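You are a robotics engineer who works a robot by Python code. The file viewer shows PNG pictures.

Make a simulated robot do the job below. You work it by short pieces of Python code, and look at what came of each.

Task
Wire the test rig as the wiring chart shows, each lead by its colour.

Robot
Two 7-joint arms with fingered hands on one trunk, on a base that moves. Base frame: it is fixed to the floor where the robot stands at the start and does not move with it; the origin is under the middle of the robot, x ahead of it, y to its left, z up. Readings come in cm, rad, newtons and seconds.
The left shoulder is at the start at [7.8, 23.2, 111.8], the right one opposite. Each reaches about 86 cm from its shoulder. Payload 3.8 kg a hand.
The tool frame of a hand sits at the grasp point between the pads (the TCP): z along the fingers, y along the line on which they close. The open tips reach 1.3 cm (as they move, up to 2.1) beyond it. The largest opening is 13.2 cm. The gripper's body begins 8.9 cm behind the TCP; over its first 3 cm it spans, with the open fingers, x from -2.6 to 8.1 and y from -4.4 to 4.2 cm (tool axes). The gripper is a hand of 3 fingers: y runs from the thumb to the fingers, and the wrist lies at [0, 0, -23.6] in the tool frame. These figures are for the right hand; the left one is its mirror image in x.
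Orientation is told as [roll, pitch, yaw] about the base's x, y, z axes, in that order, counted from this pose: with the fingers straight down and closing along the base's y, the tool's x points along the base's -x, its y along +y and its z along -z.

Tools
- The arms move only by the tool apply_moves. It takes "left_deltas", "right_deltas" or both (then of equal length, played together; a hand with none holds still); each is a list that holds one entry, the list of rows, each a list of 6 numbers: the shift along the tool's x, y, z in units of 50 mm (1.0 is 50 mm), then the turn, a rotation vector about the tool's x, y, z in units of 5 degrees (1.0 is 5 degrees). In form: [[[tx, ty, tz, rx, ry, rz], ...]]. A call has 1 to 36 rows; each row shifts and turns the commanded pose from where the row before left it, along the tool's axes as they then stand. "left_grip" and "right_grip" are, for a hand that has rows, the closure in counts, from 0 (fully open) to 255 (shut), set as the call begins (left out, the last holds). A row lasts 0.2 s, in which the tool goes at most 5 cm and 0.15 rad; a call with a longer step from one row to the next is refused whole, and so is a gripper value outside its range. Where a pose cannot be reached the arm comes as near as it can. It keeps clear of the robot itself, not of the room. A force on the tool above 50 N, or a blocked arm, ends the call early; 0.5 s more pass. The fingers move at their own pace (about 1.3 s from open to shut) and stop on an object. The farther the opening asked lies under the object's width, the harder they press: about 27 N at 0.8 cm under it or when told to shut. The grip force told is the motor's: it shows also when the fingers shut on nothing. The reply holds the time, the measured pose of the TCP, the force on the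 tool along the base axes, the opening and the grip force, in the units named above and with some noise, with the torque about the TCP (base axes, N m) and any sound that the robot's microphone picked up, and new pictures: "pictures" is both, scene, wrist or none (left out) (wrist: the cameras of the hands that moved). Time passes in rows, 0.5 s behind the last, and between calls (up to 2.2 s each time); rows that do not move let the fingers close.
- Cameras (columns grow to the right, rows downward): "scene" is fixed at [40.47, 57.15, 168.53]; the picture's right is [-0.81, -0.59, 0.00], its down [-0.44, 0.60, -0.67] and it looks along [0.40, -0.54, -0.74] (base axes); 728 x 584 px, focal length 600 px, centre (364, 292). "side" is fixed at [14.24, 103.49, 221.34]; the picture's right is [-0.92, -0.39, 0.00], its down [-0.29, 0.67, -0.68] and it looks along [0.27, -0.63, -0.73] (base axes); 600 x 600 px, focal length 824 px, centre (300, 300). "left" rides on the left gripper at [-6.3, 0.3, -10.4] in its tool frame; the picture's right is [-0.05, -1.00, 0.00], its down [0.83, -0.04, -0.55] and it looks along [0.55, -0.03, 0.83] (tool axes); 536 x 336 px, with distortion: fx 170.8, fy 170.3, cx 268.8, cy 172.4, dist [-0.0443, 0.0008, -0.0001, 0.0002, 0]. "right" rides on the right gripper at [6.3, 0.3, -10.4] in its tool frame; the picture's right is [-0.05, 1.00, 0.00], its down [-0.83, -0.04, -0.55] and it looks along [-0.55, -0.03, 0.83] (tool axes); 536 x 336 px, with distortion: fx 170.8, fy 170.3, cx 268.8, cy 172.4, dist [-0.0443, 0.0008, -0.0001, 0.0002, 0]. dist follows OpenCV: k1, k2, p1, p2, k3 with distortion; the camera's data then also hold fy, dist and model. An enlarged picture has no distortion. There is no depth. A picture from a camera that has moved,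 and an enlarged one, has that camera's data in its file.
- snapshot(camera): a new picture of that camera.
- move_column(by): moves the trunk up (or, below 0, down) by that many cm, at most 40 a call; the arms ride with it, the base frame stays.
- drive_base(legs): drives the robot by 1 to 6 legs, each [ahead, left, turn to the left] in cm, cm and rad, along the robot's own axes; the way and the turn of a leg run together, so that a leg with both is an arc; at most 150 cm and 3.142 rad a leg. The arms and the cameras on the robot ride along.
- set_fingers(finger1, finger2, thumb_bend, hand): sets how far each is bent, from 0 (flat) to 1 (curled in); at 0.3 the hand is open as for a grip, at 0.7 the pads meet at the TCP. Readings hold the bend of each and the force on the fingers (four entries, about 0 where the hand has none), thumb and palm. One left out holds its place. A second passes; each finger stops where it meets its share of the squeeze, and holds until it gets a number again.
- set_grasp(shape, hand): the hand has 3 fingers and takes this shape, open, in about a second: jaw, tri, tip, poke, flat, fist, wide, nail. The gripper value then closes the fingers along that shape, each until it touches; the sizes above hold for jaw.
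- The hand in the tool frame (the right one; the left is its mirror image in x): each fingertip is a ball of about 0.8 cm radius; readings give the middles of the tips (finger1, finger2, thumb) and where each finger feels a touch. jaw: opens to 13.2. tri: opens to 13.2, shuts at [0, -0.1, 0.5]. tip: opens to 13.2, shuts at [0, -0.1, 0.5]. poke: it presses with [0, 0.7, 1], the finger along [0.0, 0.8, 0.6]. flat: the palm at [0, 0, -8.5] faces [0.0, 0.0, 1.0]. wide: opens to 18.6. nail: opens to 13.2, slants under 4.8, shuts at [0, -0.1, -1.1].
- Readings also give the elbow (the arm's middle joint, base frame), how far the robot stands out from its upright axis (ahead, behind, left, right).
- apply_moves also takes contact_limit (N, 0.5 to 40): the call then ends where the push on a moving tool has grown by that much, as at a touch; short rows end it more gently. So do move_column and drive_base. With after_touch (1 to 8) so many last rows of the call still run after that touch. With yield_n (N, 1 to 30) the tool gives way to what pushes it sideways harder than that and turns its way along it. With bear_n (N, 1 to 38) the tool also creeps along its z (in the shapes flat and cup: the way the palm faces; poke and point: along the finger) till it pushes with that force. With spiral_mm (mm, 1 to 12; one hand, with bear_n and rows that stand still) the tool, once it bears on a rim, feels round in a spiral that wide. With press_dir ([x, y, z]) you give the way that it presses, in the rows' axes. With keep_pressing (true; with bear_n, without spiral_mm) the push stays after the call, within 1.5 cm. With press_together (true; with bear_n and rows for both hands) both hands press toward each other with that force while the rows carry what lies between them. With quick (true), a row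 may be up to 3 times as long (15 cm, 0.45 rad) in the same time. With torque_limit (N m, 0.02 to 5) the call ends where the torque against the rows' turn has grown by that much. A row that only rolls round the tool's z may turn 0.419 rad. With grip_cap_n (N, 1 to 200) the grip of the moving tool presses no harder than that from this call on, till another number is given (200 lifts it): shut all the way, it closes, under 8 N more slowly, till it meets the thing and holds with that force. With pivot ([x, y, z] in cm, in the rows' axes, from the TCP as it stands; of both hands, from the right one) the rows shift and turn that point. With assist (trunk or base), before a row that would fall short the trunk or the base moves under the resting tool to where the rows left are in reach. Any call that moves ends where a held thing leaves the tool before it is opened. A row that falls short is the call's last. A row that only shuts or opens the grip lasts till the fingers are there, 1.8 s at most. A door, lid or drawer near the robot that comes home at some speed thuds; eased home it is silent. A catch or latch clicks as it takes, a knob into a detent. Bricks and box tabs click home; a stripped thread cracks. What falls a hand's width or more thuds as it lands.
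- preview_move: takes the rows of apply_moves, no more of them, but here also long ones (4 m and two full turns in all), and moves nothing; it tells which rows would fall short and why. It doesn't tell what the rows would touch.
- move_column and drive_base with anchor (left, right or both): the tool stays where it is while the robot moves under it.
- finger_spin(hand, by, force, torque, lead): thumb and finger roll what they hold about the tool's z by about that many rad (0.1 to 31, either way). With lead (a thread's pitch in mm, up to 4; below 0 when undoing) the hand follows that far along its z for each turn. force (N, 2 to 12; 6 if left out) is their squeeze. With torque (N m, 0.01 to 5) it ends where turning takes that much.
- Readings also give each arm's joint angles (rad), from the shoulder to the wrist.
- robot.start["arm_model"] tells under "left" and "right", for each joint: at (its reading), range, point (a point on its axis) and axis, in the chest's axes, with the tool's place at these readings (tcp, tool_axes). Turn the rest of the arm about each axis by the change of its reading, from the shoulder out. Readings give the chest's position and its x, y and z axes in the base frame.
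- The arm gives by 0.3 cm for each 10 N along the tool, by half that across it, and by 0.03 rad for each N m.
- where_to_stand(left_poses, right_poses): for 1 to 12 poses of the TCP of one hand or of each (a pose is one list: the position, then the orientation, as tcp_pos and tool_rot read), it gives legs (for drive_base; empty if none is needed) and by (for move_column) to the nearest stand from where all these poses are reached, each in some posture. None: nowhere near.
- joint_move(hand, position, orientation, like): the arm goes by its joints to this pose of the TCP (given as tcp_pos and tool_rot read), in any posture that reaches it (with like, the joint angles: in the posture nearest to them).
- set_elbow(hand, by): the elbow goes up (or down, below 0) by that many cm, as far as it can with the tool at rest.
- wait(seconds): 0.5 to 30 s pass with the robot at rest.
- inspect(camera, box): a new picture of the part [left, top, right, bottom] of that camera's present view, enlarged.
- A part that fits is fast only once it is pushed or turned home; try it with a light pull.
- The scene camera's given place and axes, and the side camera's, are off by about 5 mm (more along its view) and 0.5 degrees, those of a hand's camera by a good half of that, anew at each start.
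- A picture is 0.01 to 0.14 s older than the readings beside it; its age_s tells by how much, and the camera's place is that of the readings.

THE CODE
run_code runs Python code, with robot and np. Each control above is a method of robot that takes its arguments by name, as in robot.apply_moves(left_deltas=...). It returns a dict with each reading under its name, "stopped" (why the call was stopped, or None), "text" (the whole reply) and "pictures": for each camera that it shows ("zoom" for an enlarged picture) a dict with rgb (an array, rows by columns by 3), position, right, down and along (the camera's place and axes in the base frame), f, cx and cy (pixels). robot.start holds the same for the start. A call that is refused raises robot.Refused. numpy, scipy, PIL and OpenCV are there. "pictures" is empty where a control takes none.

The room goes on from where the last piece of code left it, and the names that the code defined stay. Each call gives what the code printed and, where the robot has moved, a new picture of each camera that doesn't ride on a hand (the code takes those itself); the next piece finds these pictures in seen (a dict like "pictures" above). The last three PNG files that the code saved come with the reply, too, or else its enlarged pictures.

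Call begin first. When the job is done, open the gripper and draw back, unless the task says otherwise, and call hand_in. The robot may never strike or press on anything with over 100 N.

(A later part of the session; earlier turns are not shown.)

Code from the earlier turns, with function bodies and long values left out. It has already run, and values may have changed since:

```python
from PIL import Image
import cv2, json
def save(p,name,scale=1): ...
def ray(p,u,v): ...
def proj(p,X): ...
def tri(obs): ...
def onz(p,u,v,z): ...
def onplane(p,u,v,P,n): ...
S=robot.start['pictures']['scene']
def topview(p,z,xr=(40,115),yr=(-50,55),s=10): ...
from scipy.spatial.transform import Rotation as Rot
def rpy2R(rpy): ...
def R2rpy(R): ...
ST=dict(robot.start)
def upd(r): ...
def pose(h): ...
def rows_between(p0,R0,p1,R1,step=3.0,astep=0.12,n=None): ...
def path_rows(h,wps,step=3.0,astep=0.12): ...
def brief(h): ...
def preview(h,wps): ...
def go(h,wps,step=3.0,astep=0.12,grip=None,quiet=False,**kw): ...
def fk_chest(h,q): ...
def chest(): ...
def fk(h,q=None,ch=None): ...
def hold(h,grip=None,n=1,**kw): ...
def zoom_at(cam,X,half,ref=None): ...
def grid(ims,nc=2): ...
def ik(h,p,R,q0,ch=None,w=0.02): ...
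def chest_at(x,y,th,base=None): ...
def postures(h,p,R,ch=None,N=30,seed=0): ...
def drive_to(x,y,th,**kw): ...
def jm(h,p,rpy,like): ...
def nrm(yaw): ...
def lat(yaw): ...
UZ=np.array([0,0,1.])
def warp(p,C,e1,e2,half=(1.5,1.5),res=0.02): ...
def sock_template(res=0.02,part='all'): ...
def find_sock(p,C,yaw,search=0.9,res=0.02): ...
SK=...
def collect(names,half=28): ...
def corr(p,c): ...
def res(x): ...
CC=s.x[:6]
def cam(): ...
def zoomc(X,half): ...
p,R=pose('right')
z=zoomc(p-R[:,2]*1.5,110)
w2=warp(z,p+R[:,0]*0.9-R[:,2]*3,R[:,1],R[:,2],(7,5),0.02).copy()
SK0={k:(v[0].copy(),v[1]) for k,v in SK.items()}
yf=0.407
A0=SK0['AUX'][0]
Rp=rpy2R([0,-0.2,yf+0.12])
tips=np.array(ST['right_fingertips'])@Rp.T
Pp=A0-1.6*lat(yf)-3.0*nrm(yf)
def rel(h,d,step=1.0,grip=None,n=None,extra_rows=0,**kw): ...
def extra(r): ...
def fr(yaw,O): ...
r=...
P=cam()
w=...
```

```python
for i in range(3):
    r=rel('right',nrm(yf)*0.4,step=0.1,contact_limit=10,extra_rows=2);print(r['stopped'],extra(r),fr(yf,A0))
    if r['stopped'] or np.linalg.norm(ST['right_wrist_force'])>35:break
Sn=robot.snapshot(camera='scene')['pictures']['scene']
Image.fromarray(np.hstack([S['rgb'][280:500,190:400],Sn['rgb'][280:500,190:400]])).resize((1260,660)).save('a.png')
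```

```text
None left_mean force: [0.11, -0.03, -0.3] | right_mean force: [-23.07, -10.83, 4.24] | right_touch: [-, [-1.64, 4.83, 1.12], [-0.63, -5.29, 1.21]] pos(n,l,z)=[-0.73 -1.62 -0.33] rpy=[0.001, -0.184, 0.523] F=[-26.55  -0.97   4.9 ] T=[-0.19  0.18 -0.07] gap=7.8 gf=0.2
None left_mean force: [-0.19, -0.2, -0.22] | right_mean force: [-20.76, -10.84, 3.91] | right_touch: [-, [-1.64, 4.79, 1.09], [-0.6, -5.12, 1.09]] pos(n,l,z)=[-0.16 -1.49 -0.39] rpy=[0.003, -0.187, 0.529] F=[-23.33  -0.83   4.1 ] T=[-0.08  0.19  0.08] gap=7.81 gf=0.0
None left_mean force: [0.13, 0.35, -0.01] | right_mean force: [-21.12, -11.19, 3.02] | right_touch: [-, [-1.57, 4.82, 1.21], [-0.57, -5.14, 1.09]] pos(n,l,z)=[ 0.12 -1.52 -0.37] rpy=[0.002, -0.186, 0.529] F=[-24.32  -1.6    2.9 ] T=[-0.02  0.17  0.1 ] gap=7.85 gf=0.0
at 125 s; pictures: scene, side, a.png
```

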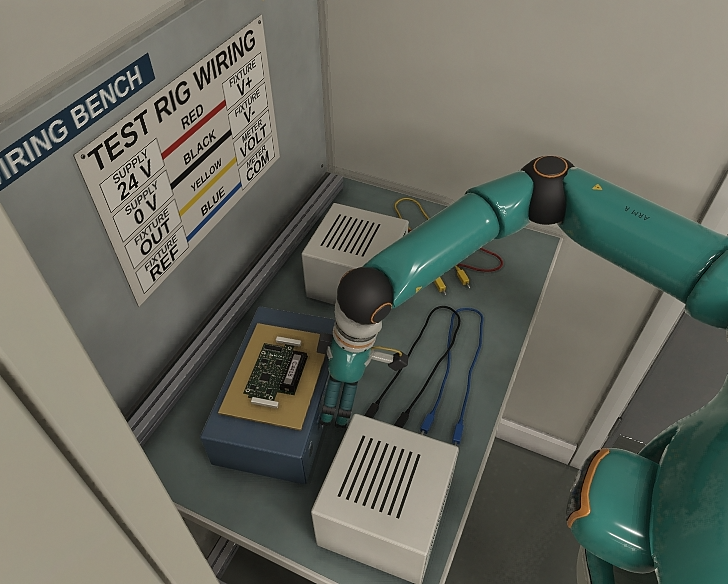

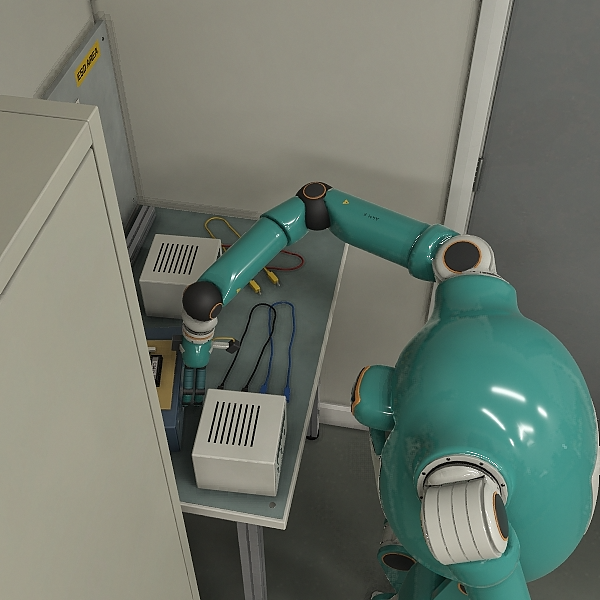

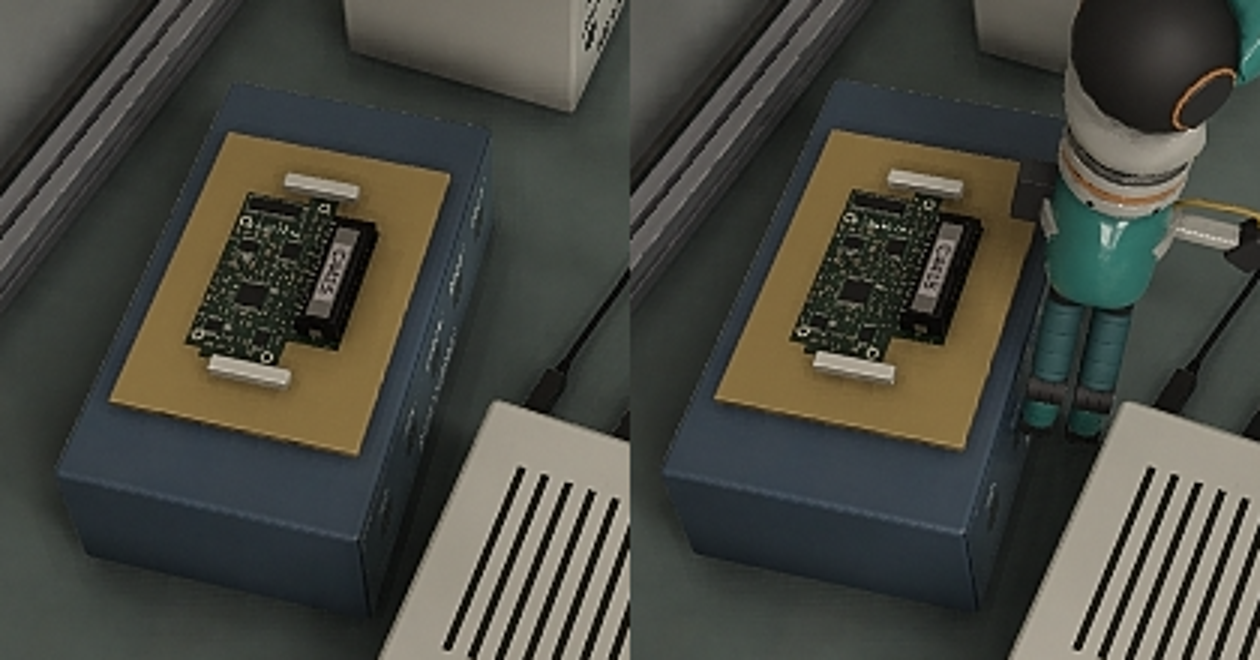

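```python
for d in (1.0,1.0,0.6):
    r=rel('right',nrm(yf)*d,step=0.15,contact_limit=12,extra_rows=2);print(r['stopped'],fr(yf,A0))
    if r['stopped']:break
rel('right',-nrm(yf)*1.5,step=0.3);print(fr(yf,A0))
go('right',[(pose('right')[0]+[0,0,8]-lat(yf)*1.0,None)],step=2)
hold('right',0)
def measure(names,poses,half=28):
    ob={n:[] for n in names};th=[]
    for ps in poses:
        if ps is not None: go('right',[(ps[0],rpy2R(ps[1]))],quiet=True)
        upd(robot.wait(seconds=0.5))
        P=robot.snapshot(camera='right')['pictures']['right'];row=[]
        for n in names:
            u,v=proj(P,SK[n][0]);w=np.zeros((151,151,3),np.uint8)
            if 45<u<490 and 28<v<308:
                z=corr(zoom_at('right',SK[n][0],half,P),CC)
                X2,s1,s2,_,w=find_sock(z,*SK[n]);w=w.copy();cv2.putText(w,f'{n} {s1:.2f} {s2:.2f}',(0,10),0,.35,(255,255,0),1);cv2.drawMarker(w,(75,75),(255,0,0),0,8)
                if s2>0.86 and s1>0.45: ob[n].append((z,*proj(z,X2)))
            row.append(w)
        th.append(np.hstack(row))
    Image.fromarray(np.vstack(th)).save('m.png')
    out={}
    for n in names:
        if len(ob[n])>=2: X,e=tri(ob[n]);out[n]=X;print(n,X,e)
        else: print(n,'views',len(ob[n]))
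    return out,ob
for n in ('OUT','REF','AUX','V+'): SK[n]=(SK0[n][0]+nrm(yf)*4.0,yf)
SK['V-']=(SK['V+'][0]+4.5*lat(yf),yf)
fx=['V-','V+','AUX','REF','OUT']
m,ob=measure(fx,[([71,15,101],[0,0,0.41]),([73,26,103],[0,0.1,0.41]),([71,12,96],[0,0,0.9]),([70,9,96],[0,-0.2,0.6]),([73,21,102],[0,0,0.41])])
```

```text
None pos(n,l,z)=[ 1.17 -1.56 -0.48] rpy=[0.003, -0.186, 0.535] F=[-24.41  -0.8    3.1 ] T=[-0.02  0.15  0.2 ] gap=7.86 gf=0.0
None pos(n,l,z)=[ 2.04 -1.59 -0.43] rpy=[0.005, -0.184, 0.535] F=[-23.94  -0.46   3.  ] T=[0.07 0.18 0.28] gap=7.78 gf=0.1
None pos(n,l,z)=[ 2.92 -1.65 -0.53] rpy=[0.003, -0.186, 0.536] F=[-21.45   0.75   2.  ] T=[-0.1   0.18  0.32] gap=7.77 gf=0.0
pos(n,l,z)=[ 2.38 -1.69 -0.24] rpy=[0.002, -0.204, 0.525] F=[0.67 0.04 0.4 ] T=[-0.03 -0.01  0.01] gap=7.67 gf=0.1
right p=[76.65 18.91 97.2 ] rpy=[0.002, -0.204, 0.525] F=[-0.1, -0.1, -0.7] T=[0.0, 0.0, 0.02] gap=7.76 gf=0.0 elbow=[59.65, -10.71, 120.56] q=[1.62, 0.89, -1.27, 1.57, -1.64, 1.4, 2.29]
V- [73.51 30.09 89.7 ] [0.13, 0.07, 0.07]
V+ [75.38 26.06 89.63] [0.04, 0.14, 0.03, 0.06, 0.03]
AUX [77.28 22.   89.61] [0.05, 0.12, 0.02, 0.03, 0.03]
REF [79.19 17.93 89.57] [0.05, 0.1, 0.02, 0.02, 0.02]
OUT [81.09 13.86 89.52] [0.04, 0.02, 0.02, 0.01]
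at 144 s; pictures: scene, side, m.png
```

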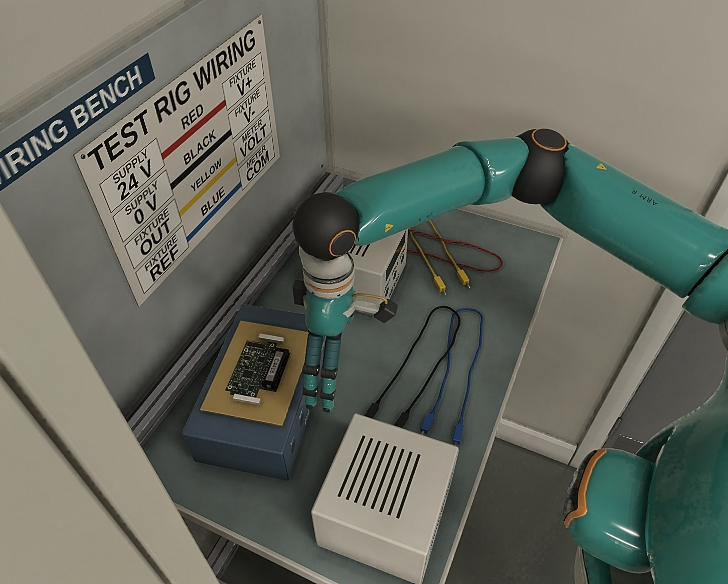

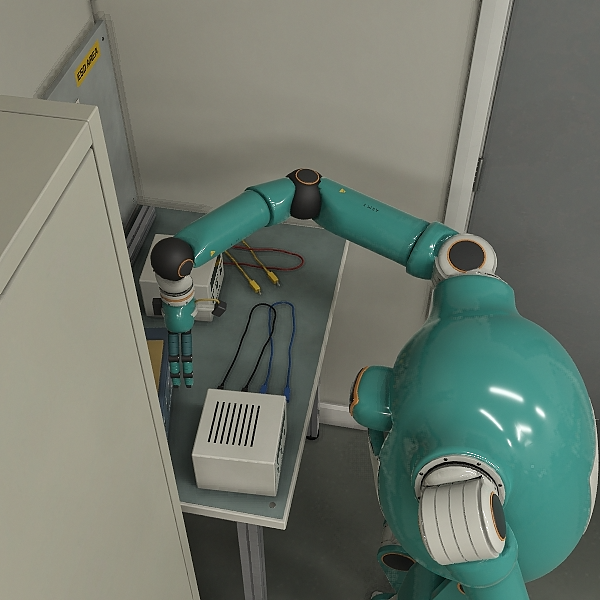

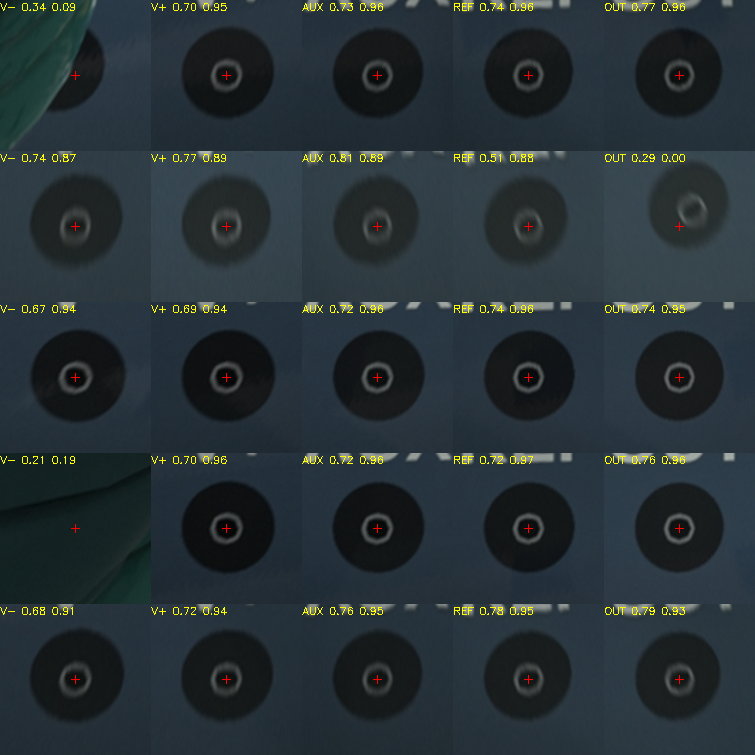

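```python
yf=0.437
for n in fx: X=m[n].copy();SK[n]=(X,yf)
go('right',[([68,8,103],rpy2R([0,0,1.0])),([75.5,4.5,92],rpy2R([0,0,0.41]))],grip=205)
go('right',[([75.5,4.5,87.6],rpy2R([0,0,0.41]))])
r=rel('right',[0,0,-2],step=0.1,contact_limit=2.5);print(r['stopped'],extra(r),brief('right'),ST['right_fingertips'])
rel('right',[0,0,6],step=1)
PV=[]
for p_,r_ in [([69.5,14,94],[0,0,1.7]),([65,15,94],[0,0,1.7]),([62,12,92],[0,0,1.7])]:
    go('right',[(p_,rpy2R(r_))],grip=150);upd(robot.wait(seconds=0.5))
    PV.append(zoomc([p_[0],16,85.6],75))
def tv(p,C,z,yaw=0,half=(6,5),res=0.015,st=1):
    # image up = nrm(yaw), image left = lat(yaw)
    C=np.array([C[0],C[1],z]);w=warp(p,C,-lat(yaw),-nrm(yaw),half,res)
    w=np.clip(255*(w/255.)**0.65,0,255).astype(np.uint8).copy();ov=w.copy();H,W=w.shape[:2]
    for k in np.arange(-int(half[0]),half[0]+.01,st):
        u=int(round((half[0]-k)/res));cv2.line(ov,(u,0),(u,H),(255,255,0) if k==0 else (255,255,255),1)
    for k in np.arange(-int(half[1]),half[1]+.01,st):
        v=int(round((half[1]-k)/res));cv2.line(ov,(0,v),(W,v),(255,255,0) if k==0 else (255,255,255),1)
    return cv2.addWeighted(ov,.3,w,.7,0)
Image.fromarray(np.hstack([tv(PV[i],[69.5,17],85.65,1.7,(2.5,4),0.01) for i in (0,1,2)])).save('a.png')
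Image.fromarray(np.hstack([tv(PV[i],[61,13.2],85.65,1.7,(2.5,4),0.01) for i in (0,1,2)])).save('b.png')
```

```text
right p=[75.59  4.46 92.18] rpy=[-0.002, 0.006, 0.409] F=[0.1, 0.5, -0.6] T=[0.01, 0.0, 0.0] gap=2.4 gf=0.1 elbow=[56.95, -18.15, 118.93] q=[1.45, 1.11, -1.25, 1.57, -1.55, 1.48, 2.14]
right p=[75.52  4.5  87.42] rpy=[0.006, -0.002, 0.411] F=[0.4, 0.5, -0.3] T=[0.02, 0.01, -0.02] gap=2.62 gf=0.1 elbow=[57.03, -18.42, 116.71] q=[1.4, 1.09, -1.3, 1.56, -1.59, 1.37, 2.14]
stopped in row 14 (right hand): the force on the tool changed by as much as was asked; the commanded pose now lies on the row's line, as far along as the tool got right_touch: [-, -, [0.22, -2.34, 1.46]] | stopped in row 14 (right hand): the force on the tool changed by as much as was asked; the commanded pose now lies on the row's line, as far along as the tool got right p=[75.58  4.64 86.49] rpy=[0.006, -0.002, 0.411] F=[0.5, 0.2, 1.1] T=[-0.01, -0.01, 0.02] gap=2.45 gf=0.1 elbow=[56.74, -18.29, 116.24] q=[1.39, 1.08, -1.31, 1.55, -1.61, 1.36, 2.14] [[1.2, 2.12, 0.46], [-1.2, 2.15, 0.5], [0.07, -2.2, 0.42]]
right p=[69.44 13.94 93.91] rpy=[-0.007, 0.005, 1.695] F=[-0.3, 0.1, -1.1] T=[0.01, 0.03, -0.02] gap=5.35 gf=0.1 elbow=[58.78, -14.02, 118.68] q=[1.53, 0.97, -1.25, 1.75, -1.57, 1.53, 1.18]
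right p=[64.92 15.   94.05] rpy=[0.003, 0.002, 1.702] F=[0.3, -0.2, -1.0] T=[-0.01, 0.0, 0.01] gap=5.35 gf=0.0 elbow=[58.6, -14.11, 119.08] q=[1.54, 0.98, -1.26, 1.9, -1.56, 1.52, 1.32]
right p=[62.15 12.08 92.15] rpy=[0.003, 0.0, 1.704] F=[0.4, 0.5, 0.1] T=[0.01, 0.0, -0.01] gap=5.35 gf=0.0 elbow=[57.44, -17.41, 118.67] q=[1.48, 1.08, -1.27, 2.06, -1.6, 1.48, 1.37]
at 158 s; pictures: scene, side, a.png, b.png
```

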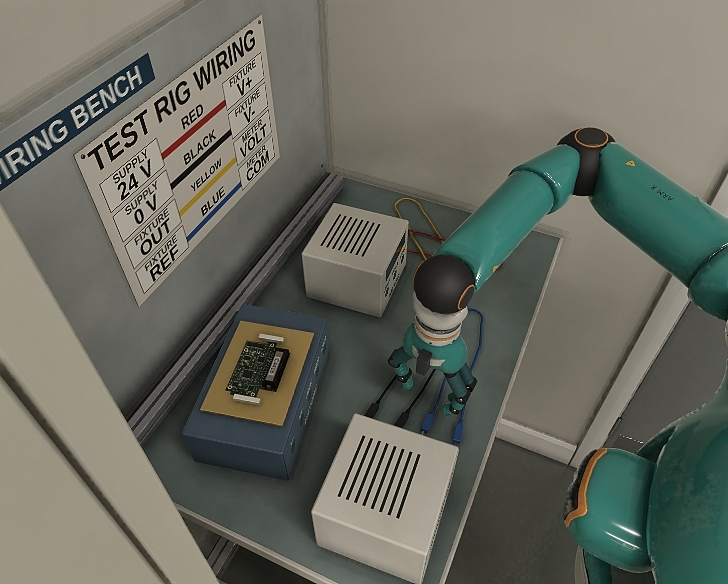

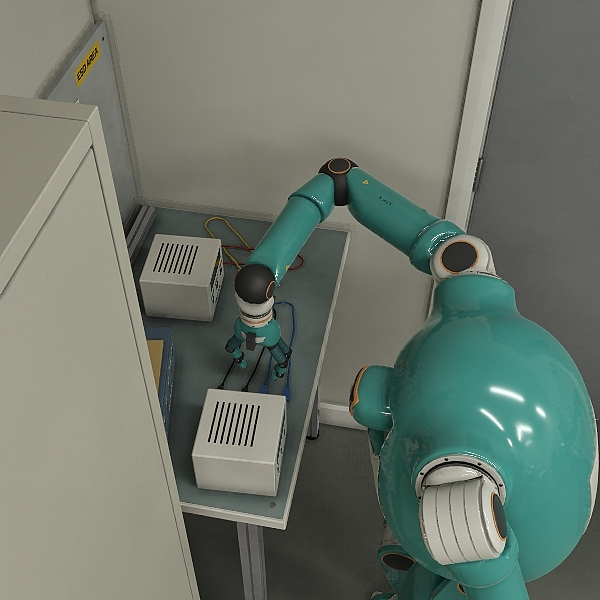

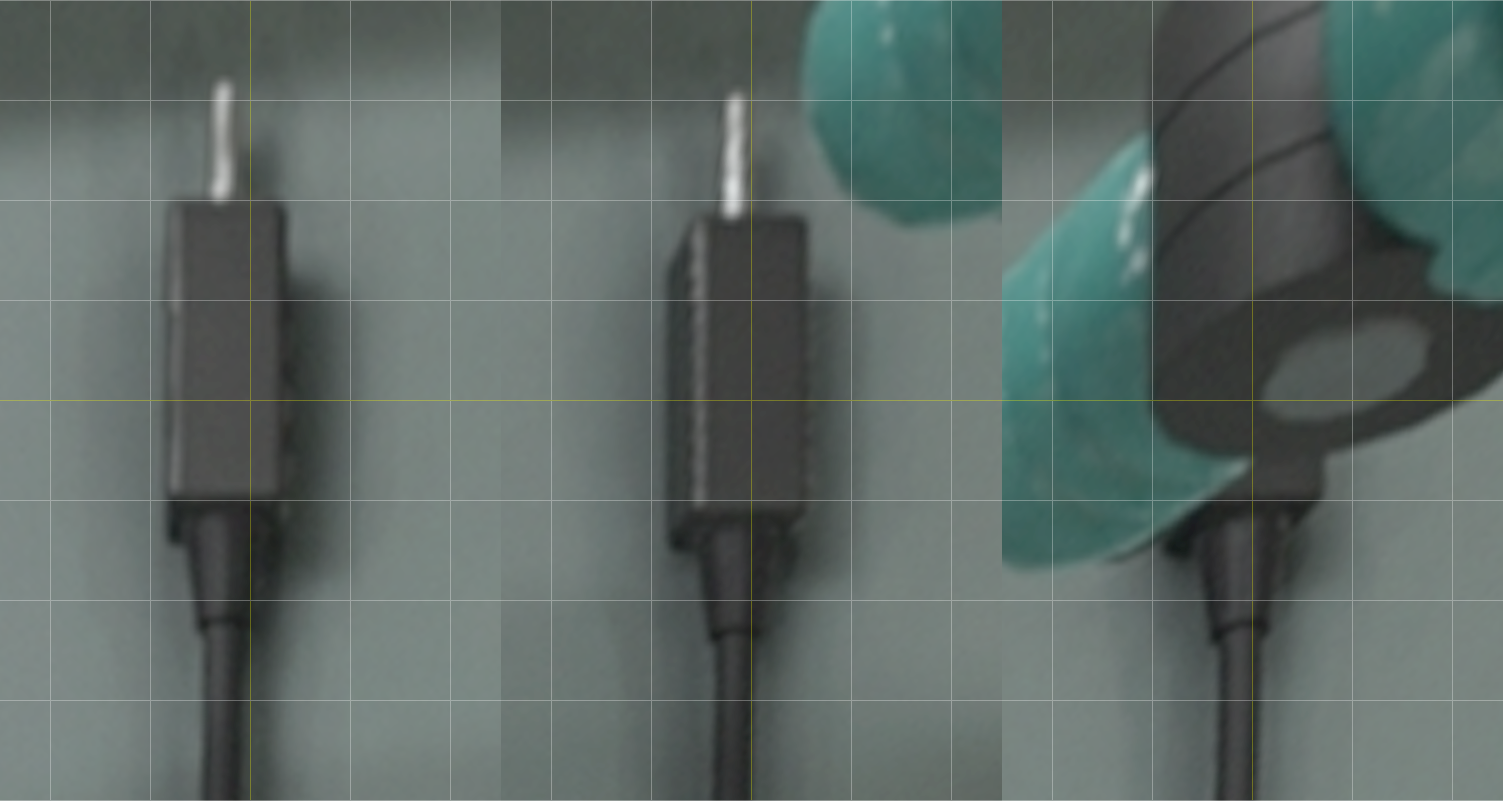

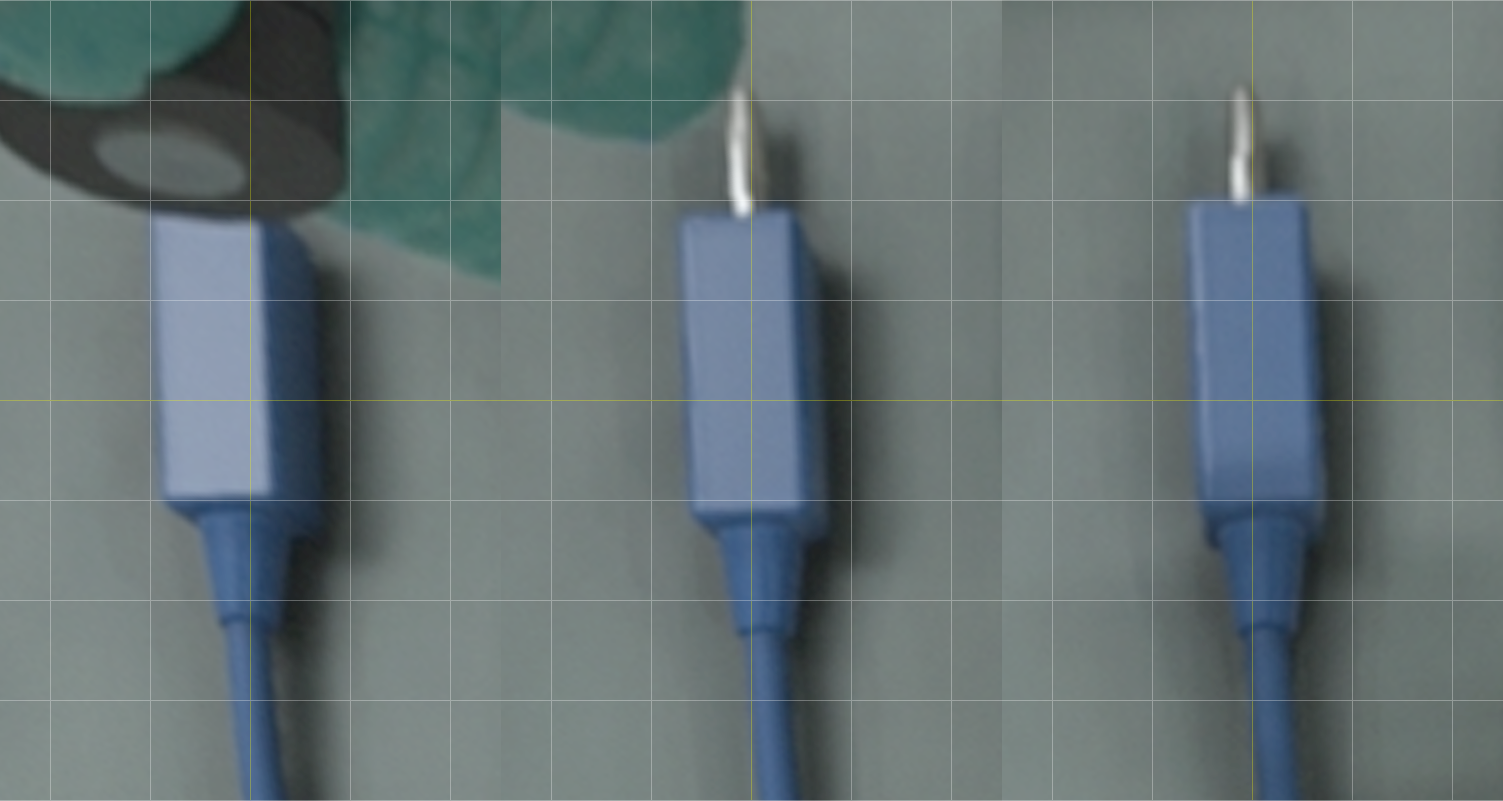

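```python
go('right',[([64,6,100],rpy2R([0,0,2.2]))])
ims=[];ims2=[]
for sh,g in (('jaw',228),('nail',228)):
    upd(robot.set_grasp(shape=sh,hand='right'));hold('right',g);upd(robot.wait(seconds=2));print(ST['right_finger_gap'],ST['right_fingertips'],ST['right_bend'])
    p,R=pose('right')
    z=zoomc(p-R[:,2]*1.0,90)
    row=[]
    for xx in (1.2,0.0):
        im=warp(z,p+R[:,0]*xx-R[:,2]*1,R[:,1],R[:,2],(5,3),0.015);im=np.clip(255*(im/255.)**0.65,0,255).astype(np.uint8).copy()
        for k in range(-5,6): u=int((5+k)/.015);cv2.line(im,(u,0),(u,500),(255,255,0) if k==0 else (150,150,150),1)
        for k in range(-4,3): v=int((4+k)/.015);cv2.line(im,(0,v),(700,v),(255,255,0) if k==0 else (150,150,150),1)
        row.append(im)
    ims.append(np.hstack(row))
    ims2.append(zoom_at('scene',p-R[:,2]*2,45,S)['rgb'])
Image.fromarray(np.vstack(ims)).save('a.png');Image.fromarray(np.hstack(ims2)).save('b.png')
```

```text
right p=[63.81  6.07 99.88] rpy=[-0.006, 0.0, 2.198] F=[-0.6, -0.9, 0.2] T=[0.0, 0.02, -0.01] gap=5.35 gf=0.1 elbow=[53.86, -22.29, 122.86] q=[1.53, 1.3, -1.15, 2.07, -1.43, 1.57, 0.7]
1.42 [[1.14, 1.47, 0.51], [-1.26, 1.5, 0.45], [0.0, -1.65, 0.35]] [0.66, 0.66, 0.66]
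1.32 [[1.16, 1.48, -1.05], [-1.22, 1.52, -1.06], [0.03, -1.53, -1.12]] [0.71, 0.71, 0.56]
at 170 s; pictures: scene, side, a.png, b.png
```

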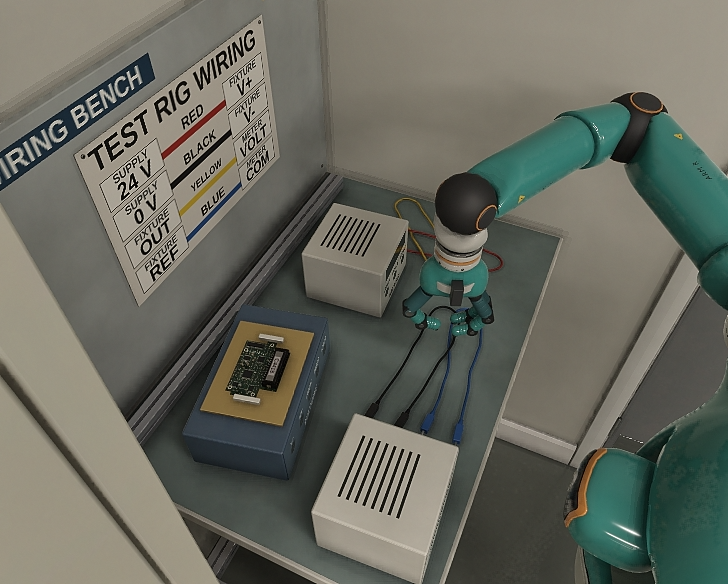

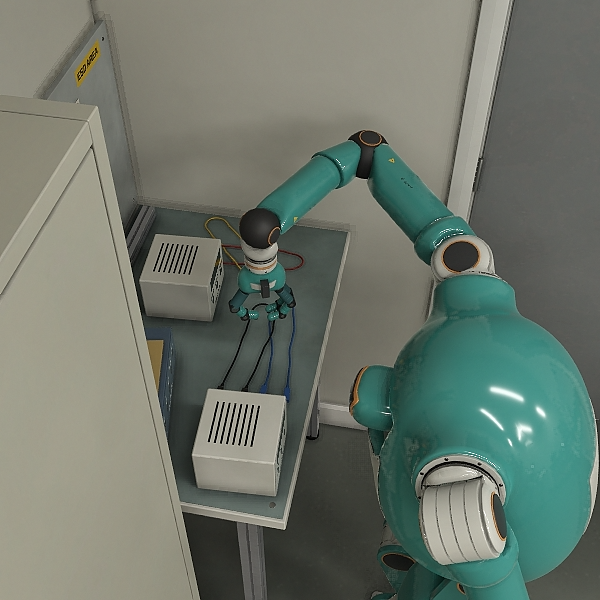

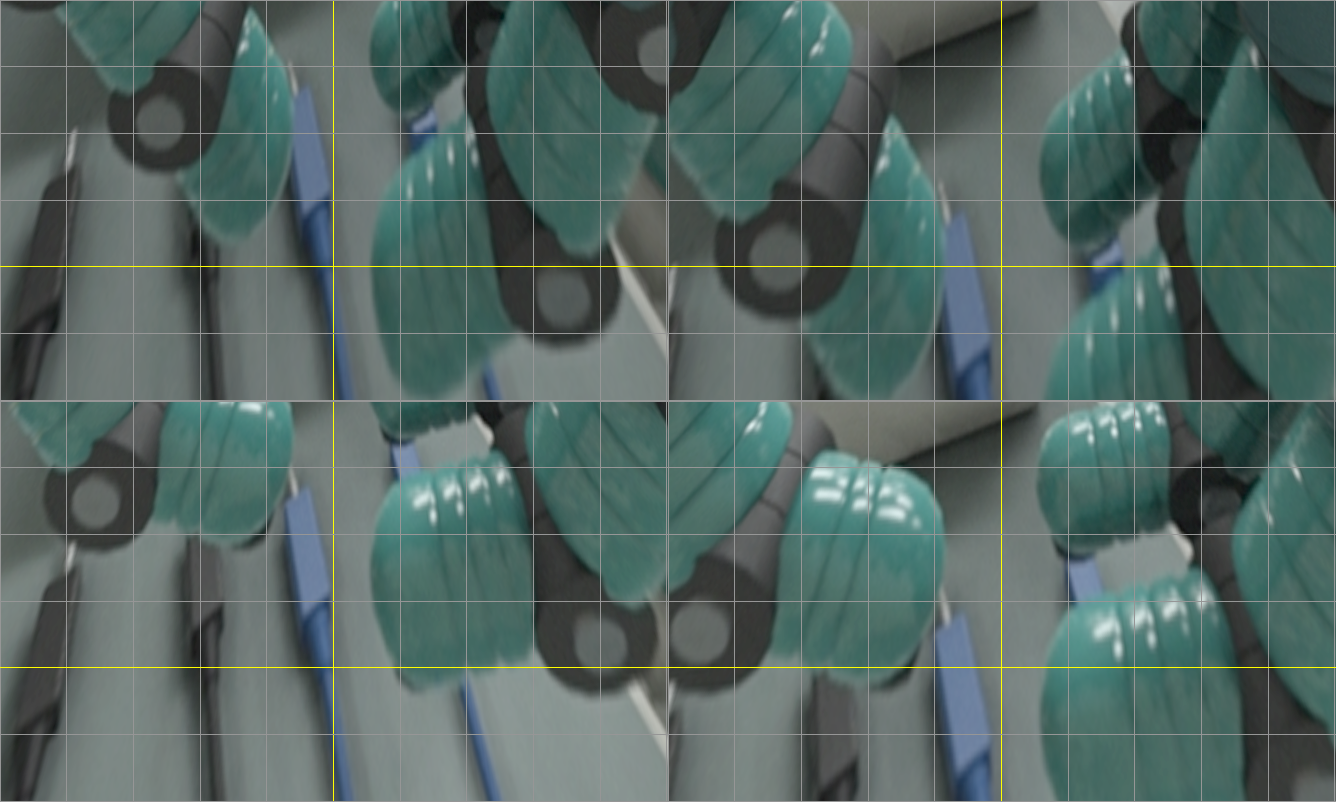

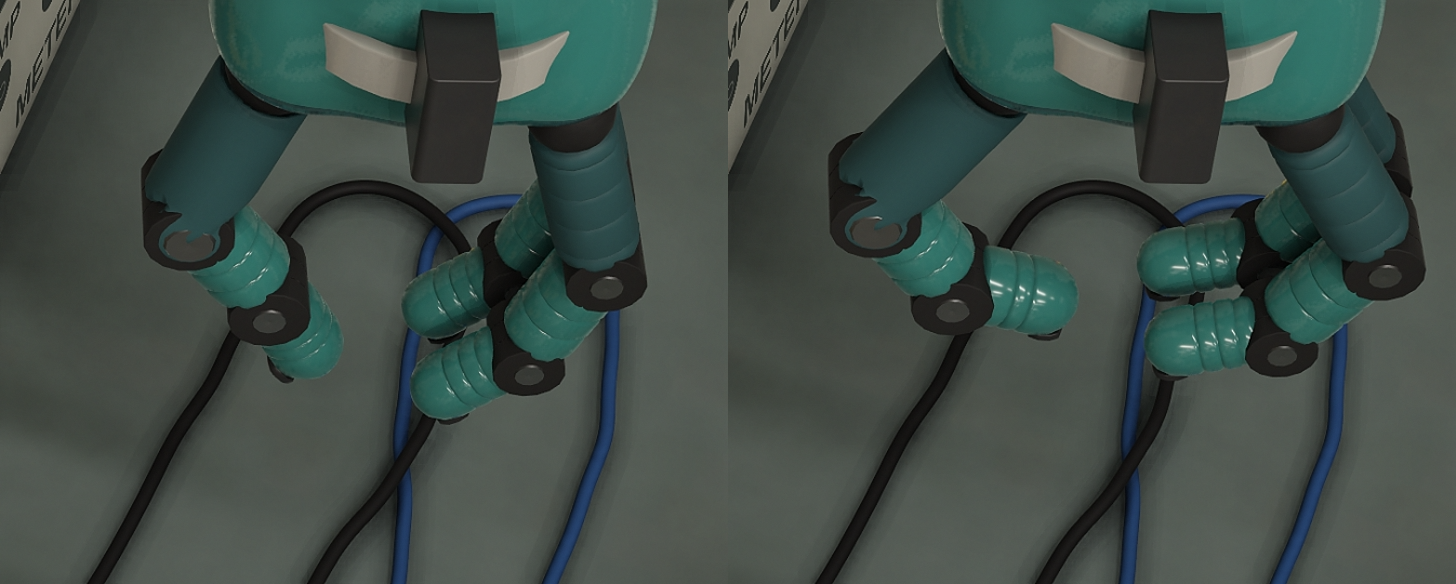

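```python
from scipy.ndimage import map_coordinates, gaussian_filter
from scipy.optimize import minimize
ZT=85.05;PW=1.16;PL=2.9;PIN=1.54
def plug_lines(C,A):
    # C centre of body, A columns: axis, left, up
    h=PW/2;l=PL/2;P=lambda a,b,c:C+A@np.array([a,b,c])
    L=[(P(-l,h,h),P(l,h,h)),(P(-l,-h,h),P(l,-h,h)),(P(l,-h,h),P(l,h,h)),(P(-l,-h,h),P(-l,h,h)),(P(-l,-h,-h),P(-l,h,-h)),(P(-l,h,h),P(-l,h,-h)),(P(-l,-h,h),P(-l,-h,-h)),
       (P(l,.2,0),P(l+PIN-.3,.2,0)),(P(l,-.2,0),P(l+PIN-.3,-.2,0)),(P(l+PIN-.3,.2,0),P(l+PIN,0,0)),(P(l+PIN-.3,-.2,0),P(l+PIN,0,0)),(P(-l-1.1,.27,0),P(-l-1.1,-.27,0))]
    return L
def yawA(y): return np.stack([nrm(y),lat(y),UZ],1)
def gam(im,g=0.6): return np.clip(255*(im/255.)**g,0,255).astype(np.uint8).copy()
def draw(p,lines,sc=2,im=None,col=(255,0,255),marks=(),flip=True):
    im=cv2.resize(gam(p['rgb']),None,fx=sc,fy=sc,interpolation=cv2.INTER_CUBIC) if im is None else im
    f=lambda X:tuple(np.round(((proj(p,X)+0.5)*sc-0.5)*16).astype(int).tolist())
    for a,b in lines: cv2.line(im,f(a),f(b),col,1,cv2.LINE_AA,4)
    for X in marks: cv2.circle(im,f(X),48,(0,255,0),1,cv2.LINE_AA,4)
    return im[::-1,::-1].copy() if flip else im
def fit_plug(p,C,yaw,rng=0.8,yr=0.2):
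    C=np.array([C[0],C[1],ZT+PW]);res=0.02;H=(2.5,3.5)
    w=warp(p,C,lat(yaw),nrm(yaw),H,res).astype(float);w=255*(w/255.).clip(0)**0.6
    w=np.stack([gaussian_filter(w[...,k],1.5) for k in range(3)],2)
    def samp(a,b): return np.stack([map_coordinates(w[...,k],[(a+H[1])/res,(b+H[0])/res],order=1,mode='nearest') for k in range(3)],-1)
    t=np.linspace(-1.25,1.25,15);s=np.array([-.5,-.42,-.34,.34,.42,.5]);e=0.07;h=PW/2;l=PL/2
    ia=np.r_[t,t,np.full(6,l-e)];ib=np.r_[np.full(15,h-e),np.full(15,-h+e),s]
    oa=np.r_[t,t,np.full(6,l+e)];ob=np.r_[np.full(15,h+e),np.full(15,-h-e),s]
    wt=np.r_[np.ones(30)/15,np.ones(6)/6]
    def sc(x):
        c,sn=np.cos(x[2]),np.sin(x[2])
        I=samp(x[0]+c*ia-sn*ib,x[1]+sn*ia+c*ib);O=samp(x[0]+c*oa-sn*ob,x[1]+sn*oa+c*ob)
        d=np.linalg.norm(I-O,axis=1)
        return -(np.sqrt(d)*wt).sum()
    best=min(((sc([a,b,y]),a,b,y) for a in np.arange(-rng,rng+.01,.1) for b in np.arange(-rng,rng+.01,.08) for y in np.arange(-yr,yr+.01,.05)))
    x0=np.array(best[1:]);r=minimize(sc,x0,method='Nelder-Mead',options=dict(initial_simplex=np.vstack([x0,x0+np.diag([.05,.05,.02])]),xatol=1e-3,fatol=1e-3))
    Cn=C+nrm(yaw)*r.x[0]+lat(yaw)*r.x[1];Cn[2]=ZT+PW/2
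    return Cn,yaw+r.x[2],-r.fun
def look_plug(C,yaw,name='a.png',half=45,**kw):
    upd(robot.wait(seconds=0.5));z=zoomc(C,half);Cn,yn,s=fit_plug(z,C,yaw,**kw)
    Image.fromarray(draw(z,plug_lines(Cn,yawA(yn)))).save(name);print('plug',Cn,round(yn,3),'score',round(s,1));return Cn,yn
upd(robot.set_grasp(shape='jaw',hand='right'))
Cb=np.array([69.5,17,85.63])+nrm(1.7)*.22+lat(1.7)*.26;yb=1.69
go('right',[([Cb[0],Cb[1]-1,97],rpy2R([0,0,yb]))],grip=190)
go('right',[([Cb[0],Cb[1],89.5],rpy2R([0,0,yb]))],step=2)
Cb,yb=look_plug(Cb,yb)
```

```text
right p=[69.34 16.12 97.  ] rpy=[0.011, 0.004, 1.684] F=[-0.2, 0.1, 0.3] T=[-0.02, 0.02, -0.02] gap=5.23 gf=0.0 elbow=[59.28, -12.1, 121.04] q=[1.61, 0.93, -1.25, 1.7, -1.5, 1.57, 1.21]
right p=[69.41 17.23 89.51] rpy=[-0.005, -0.005, 1.698] F=[0.1, -0.6, 0.3] T=[0.0, -0.02, 0.01] gap=3.22 gf=0.1 elbow=[59.55, -11.02, 116.55] q=[1.51, 0.87, -1.31, 1.69, -1.63, 1.45, 1.22]
plug [69.21 17.15 85.63] 1.667 score 17.3
at 175 s; pictures: scene, side, a.png
```

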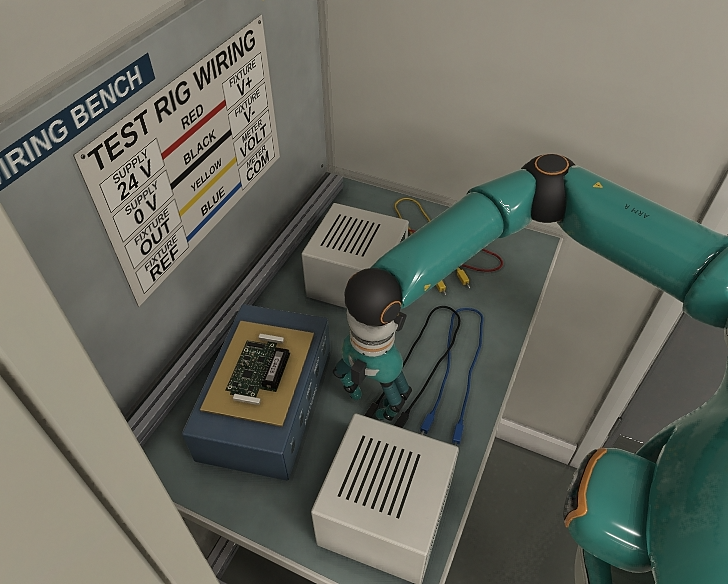

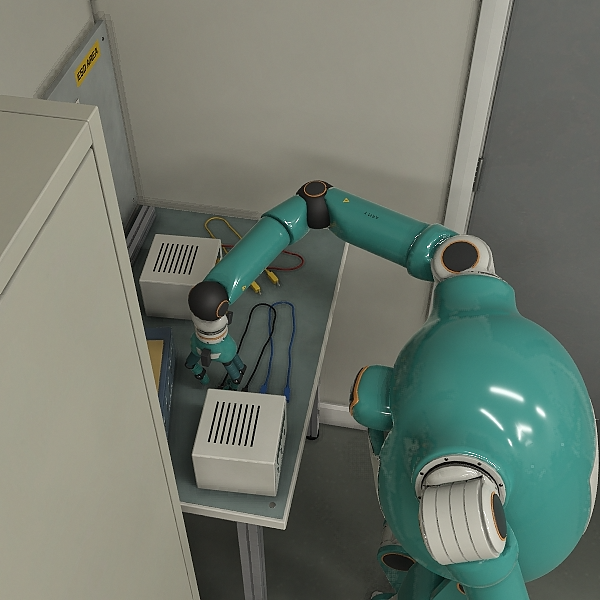

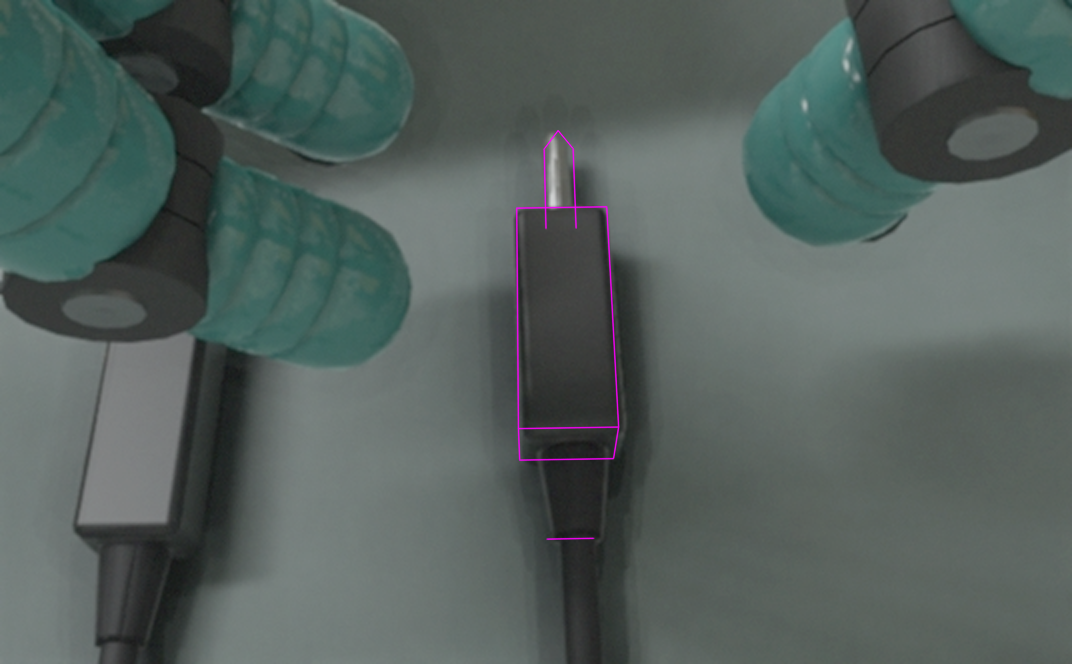

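```python
PW=1.2
def servo(p1,R1,tol=0.06,atol=0.006,it=4,gain=0.8,**kw):
    p1=np.array(p1,float)
    for i in range(it):
        p,R=pose('right');e=p1-p;w=Rot.from_matrix(R.T@R1).as_rotvec()
        if np.linalg.norm(e)<tol and np.linalg.norm(w)<atol:break
        g=1.0 if np.linalg.norm(e)>0.5 else gain
        rows=rows_between(p,R,p+e*g,R@Rot.from_rotvec(w*g).as_matrix(),step=0.5,astep=0.05)+[[0.]*6]
        r=upd(robot.apply_moves(right_deltas=[rows],**kw))
        if r['stopped']: print('STOP',r['stopped']);break
    return pose('right')[0]-p1
def touchinfo(): return [ST.get('right_touch'),ST['right_finger forces'],ST['right_fingertips']]
def descend(C,yaw,back=0.08,grip=205):
    R=rpy2R([0,0,yaw]);T=C-nrm(yaw)*back+lat(yaw)*0.05
    hold('right',grip)
    print('err',servo([T[0],T[1],87.1],R))
    r=rel('right',[0,0,-1.2],step=0.08,contact_limit=2.0);print(bool(r['stopped']),fr(yaw,C),r.get('right_touch'))
descend(Cb,yb)
Cb,yb=look_plug(Cb,yb,rng=0.4,yr=0.1);print(fr(yb,Cb))
```

```text
err [-0.18 -0.04 -0.18]
True pos(n,l,z)=[0.02 0.12 0.8 ] rpy=[0.0, 0.006, 1.668] F=[ 0.04 -1.71  0.6 ] T=[0.01 0.02 0.02] gap=2.69 gf=0.1 [None, [-1.52, 2.0, 1.36], None]
plug [69.21 17.33 85.65] 1.73 score 16.7
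pos(n,l,z)=[-0.15  0.14  0.78] rpy=[-0.001, 0.006, 1.668] F=[-0.38  0.16  0.9 ] T=[ 0.01 -0.03 -0.01] gap=2.69 gf=0.0
at 182 s; pictures: scene, side, a.png
```

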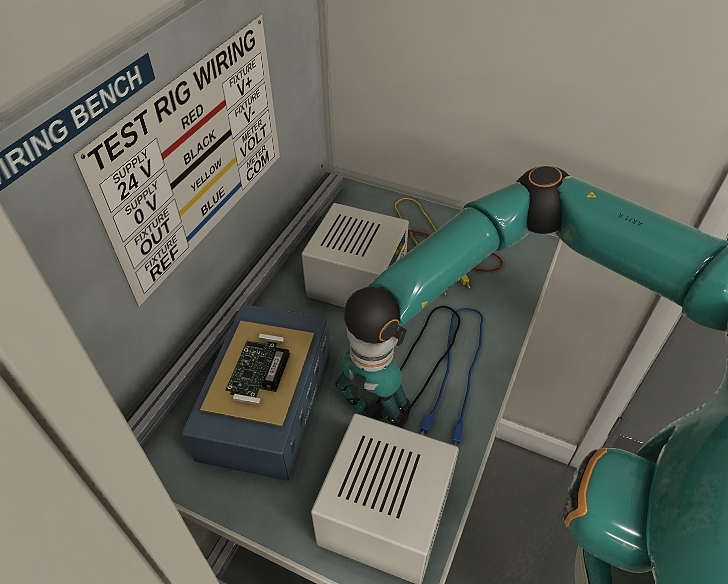

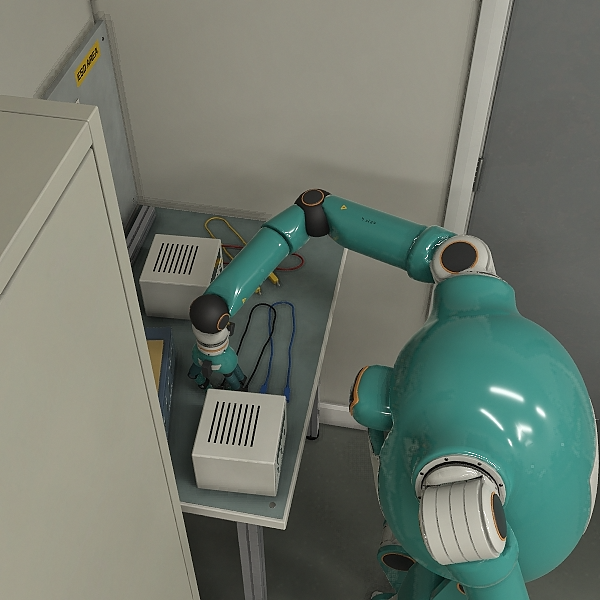

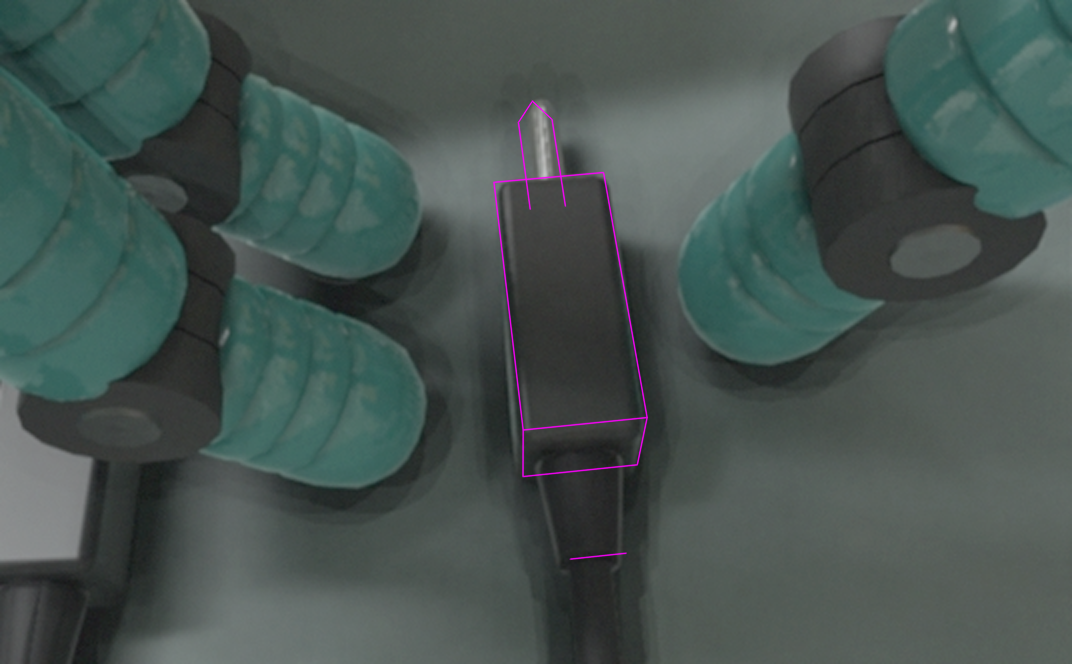

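```python
r=hold('right',255,n=6,grip_cap_n=14,bear_n=2);print(extra(r));print(fr(yb,Cb),touchinfo())
PG=pose('right')
rel('right',[0,0,3],step=0.5,extra_rows=2);print(fr(yb,Cb),touchinfo())
p,R=pose('right')
Ct=np.array([-0.1,-0.05,0.8]);At=np.array([[-1,0,0],[0,1,0],[0,0,-1.]]).T
z=zoomc(p+R@Ct,45);Image.fromarray(draw(z,plug_lines(p+R@Ct,R@At))).save('a.png')
save(zoom_at('scene',p,35,S),'b.png')
```

```text
left_mean force: [0.05, -0.09, -0.07] | right_mean force: [-0.05, -0.21, 2.49] | right_touch: [[1.02, 0.44, 0.48], [-1.19, 0.56, 0.46], [-0.01, -0.74, 0.33]]
pos(n,l,z)=[-0.16  0.15  0.75] rpy=[-0.001, 0.006, 1.668] F=[-0.02 -0.1   0.5 ] T=[0. 0. 0.] gap=0.84 gf=14.2 [[[1.02, 0.44, 0.48], [-1.19, 0.56, 0.46], [-0.01, -0.74, 0.33]], [7.0, 6.5, 0.0, 0.1, 13.3, 0.1], [[1.14, 1.0, 0.43], [-1.16, 1.19, 0.46], [0.09, -1.3, 0.37]]]
pos(n,l,z)=[-0.07  0.15  3.71] rpy=[-0.001, 0.006, 1.668] F=[0.05 0.3  0.9 ] T=[-0.01  0.   -0.01] gap=0.84 gf=14.1 [[[1.17, 0.48, 0.48], [-1.24, 0.51, 0.6], [-0.01, -0.65, 0.33]], [6.6, 6.3, 0.0, 0.0, 12.9, 0.0], [[1.16, 1.09, 0.61], [-1.16, 1.19, 0.46], [0.09, -1.3, 0.37]]]
at 186 s; pictures: scene, side, a.png, b.png
```

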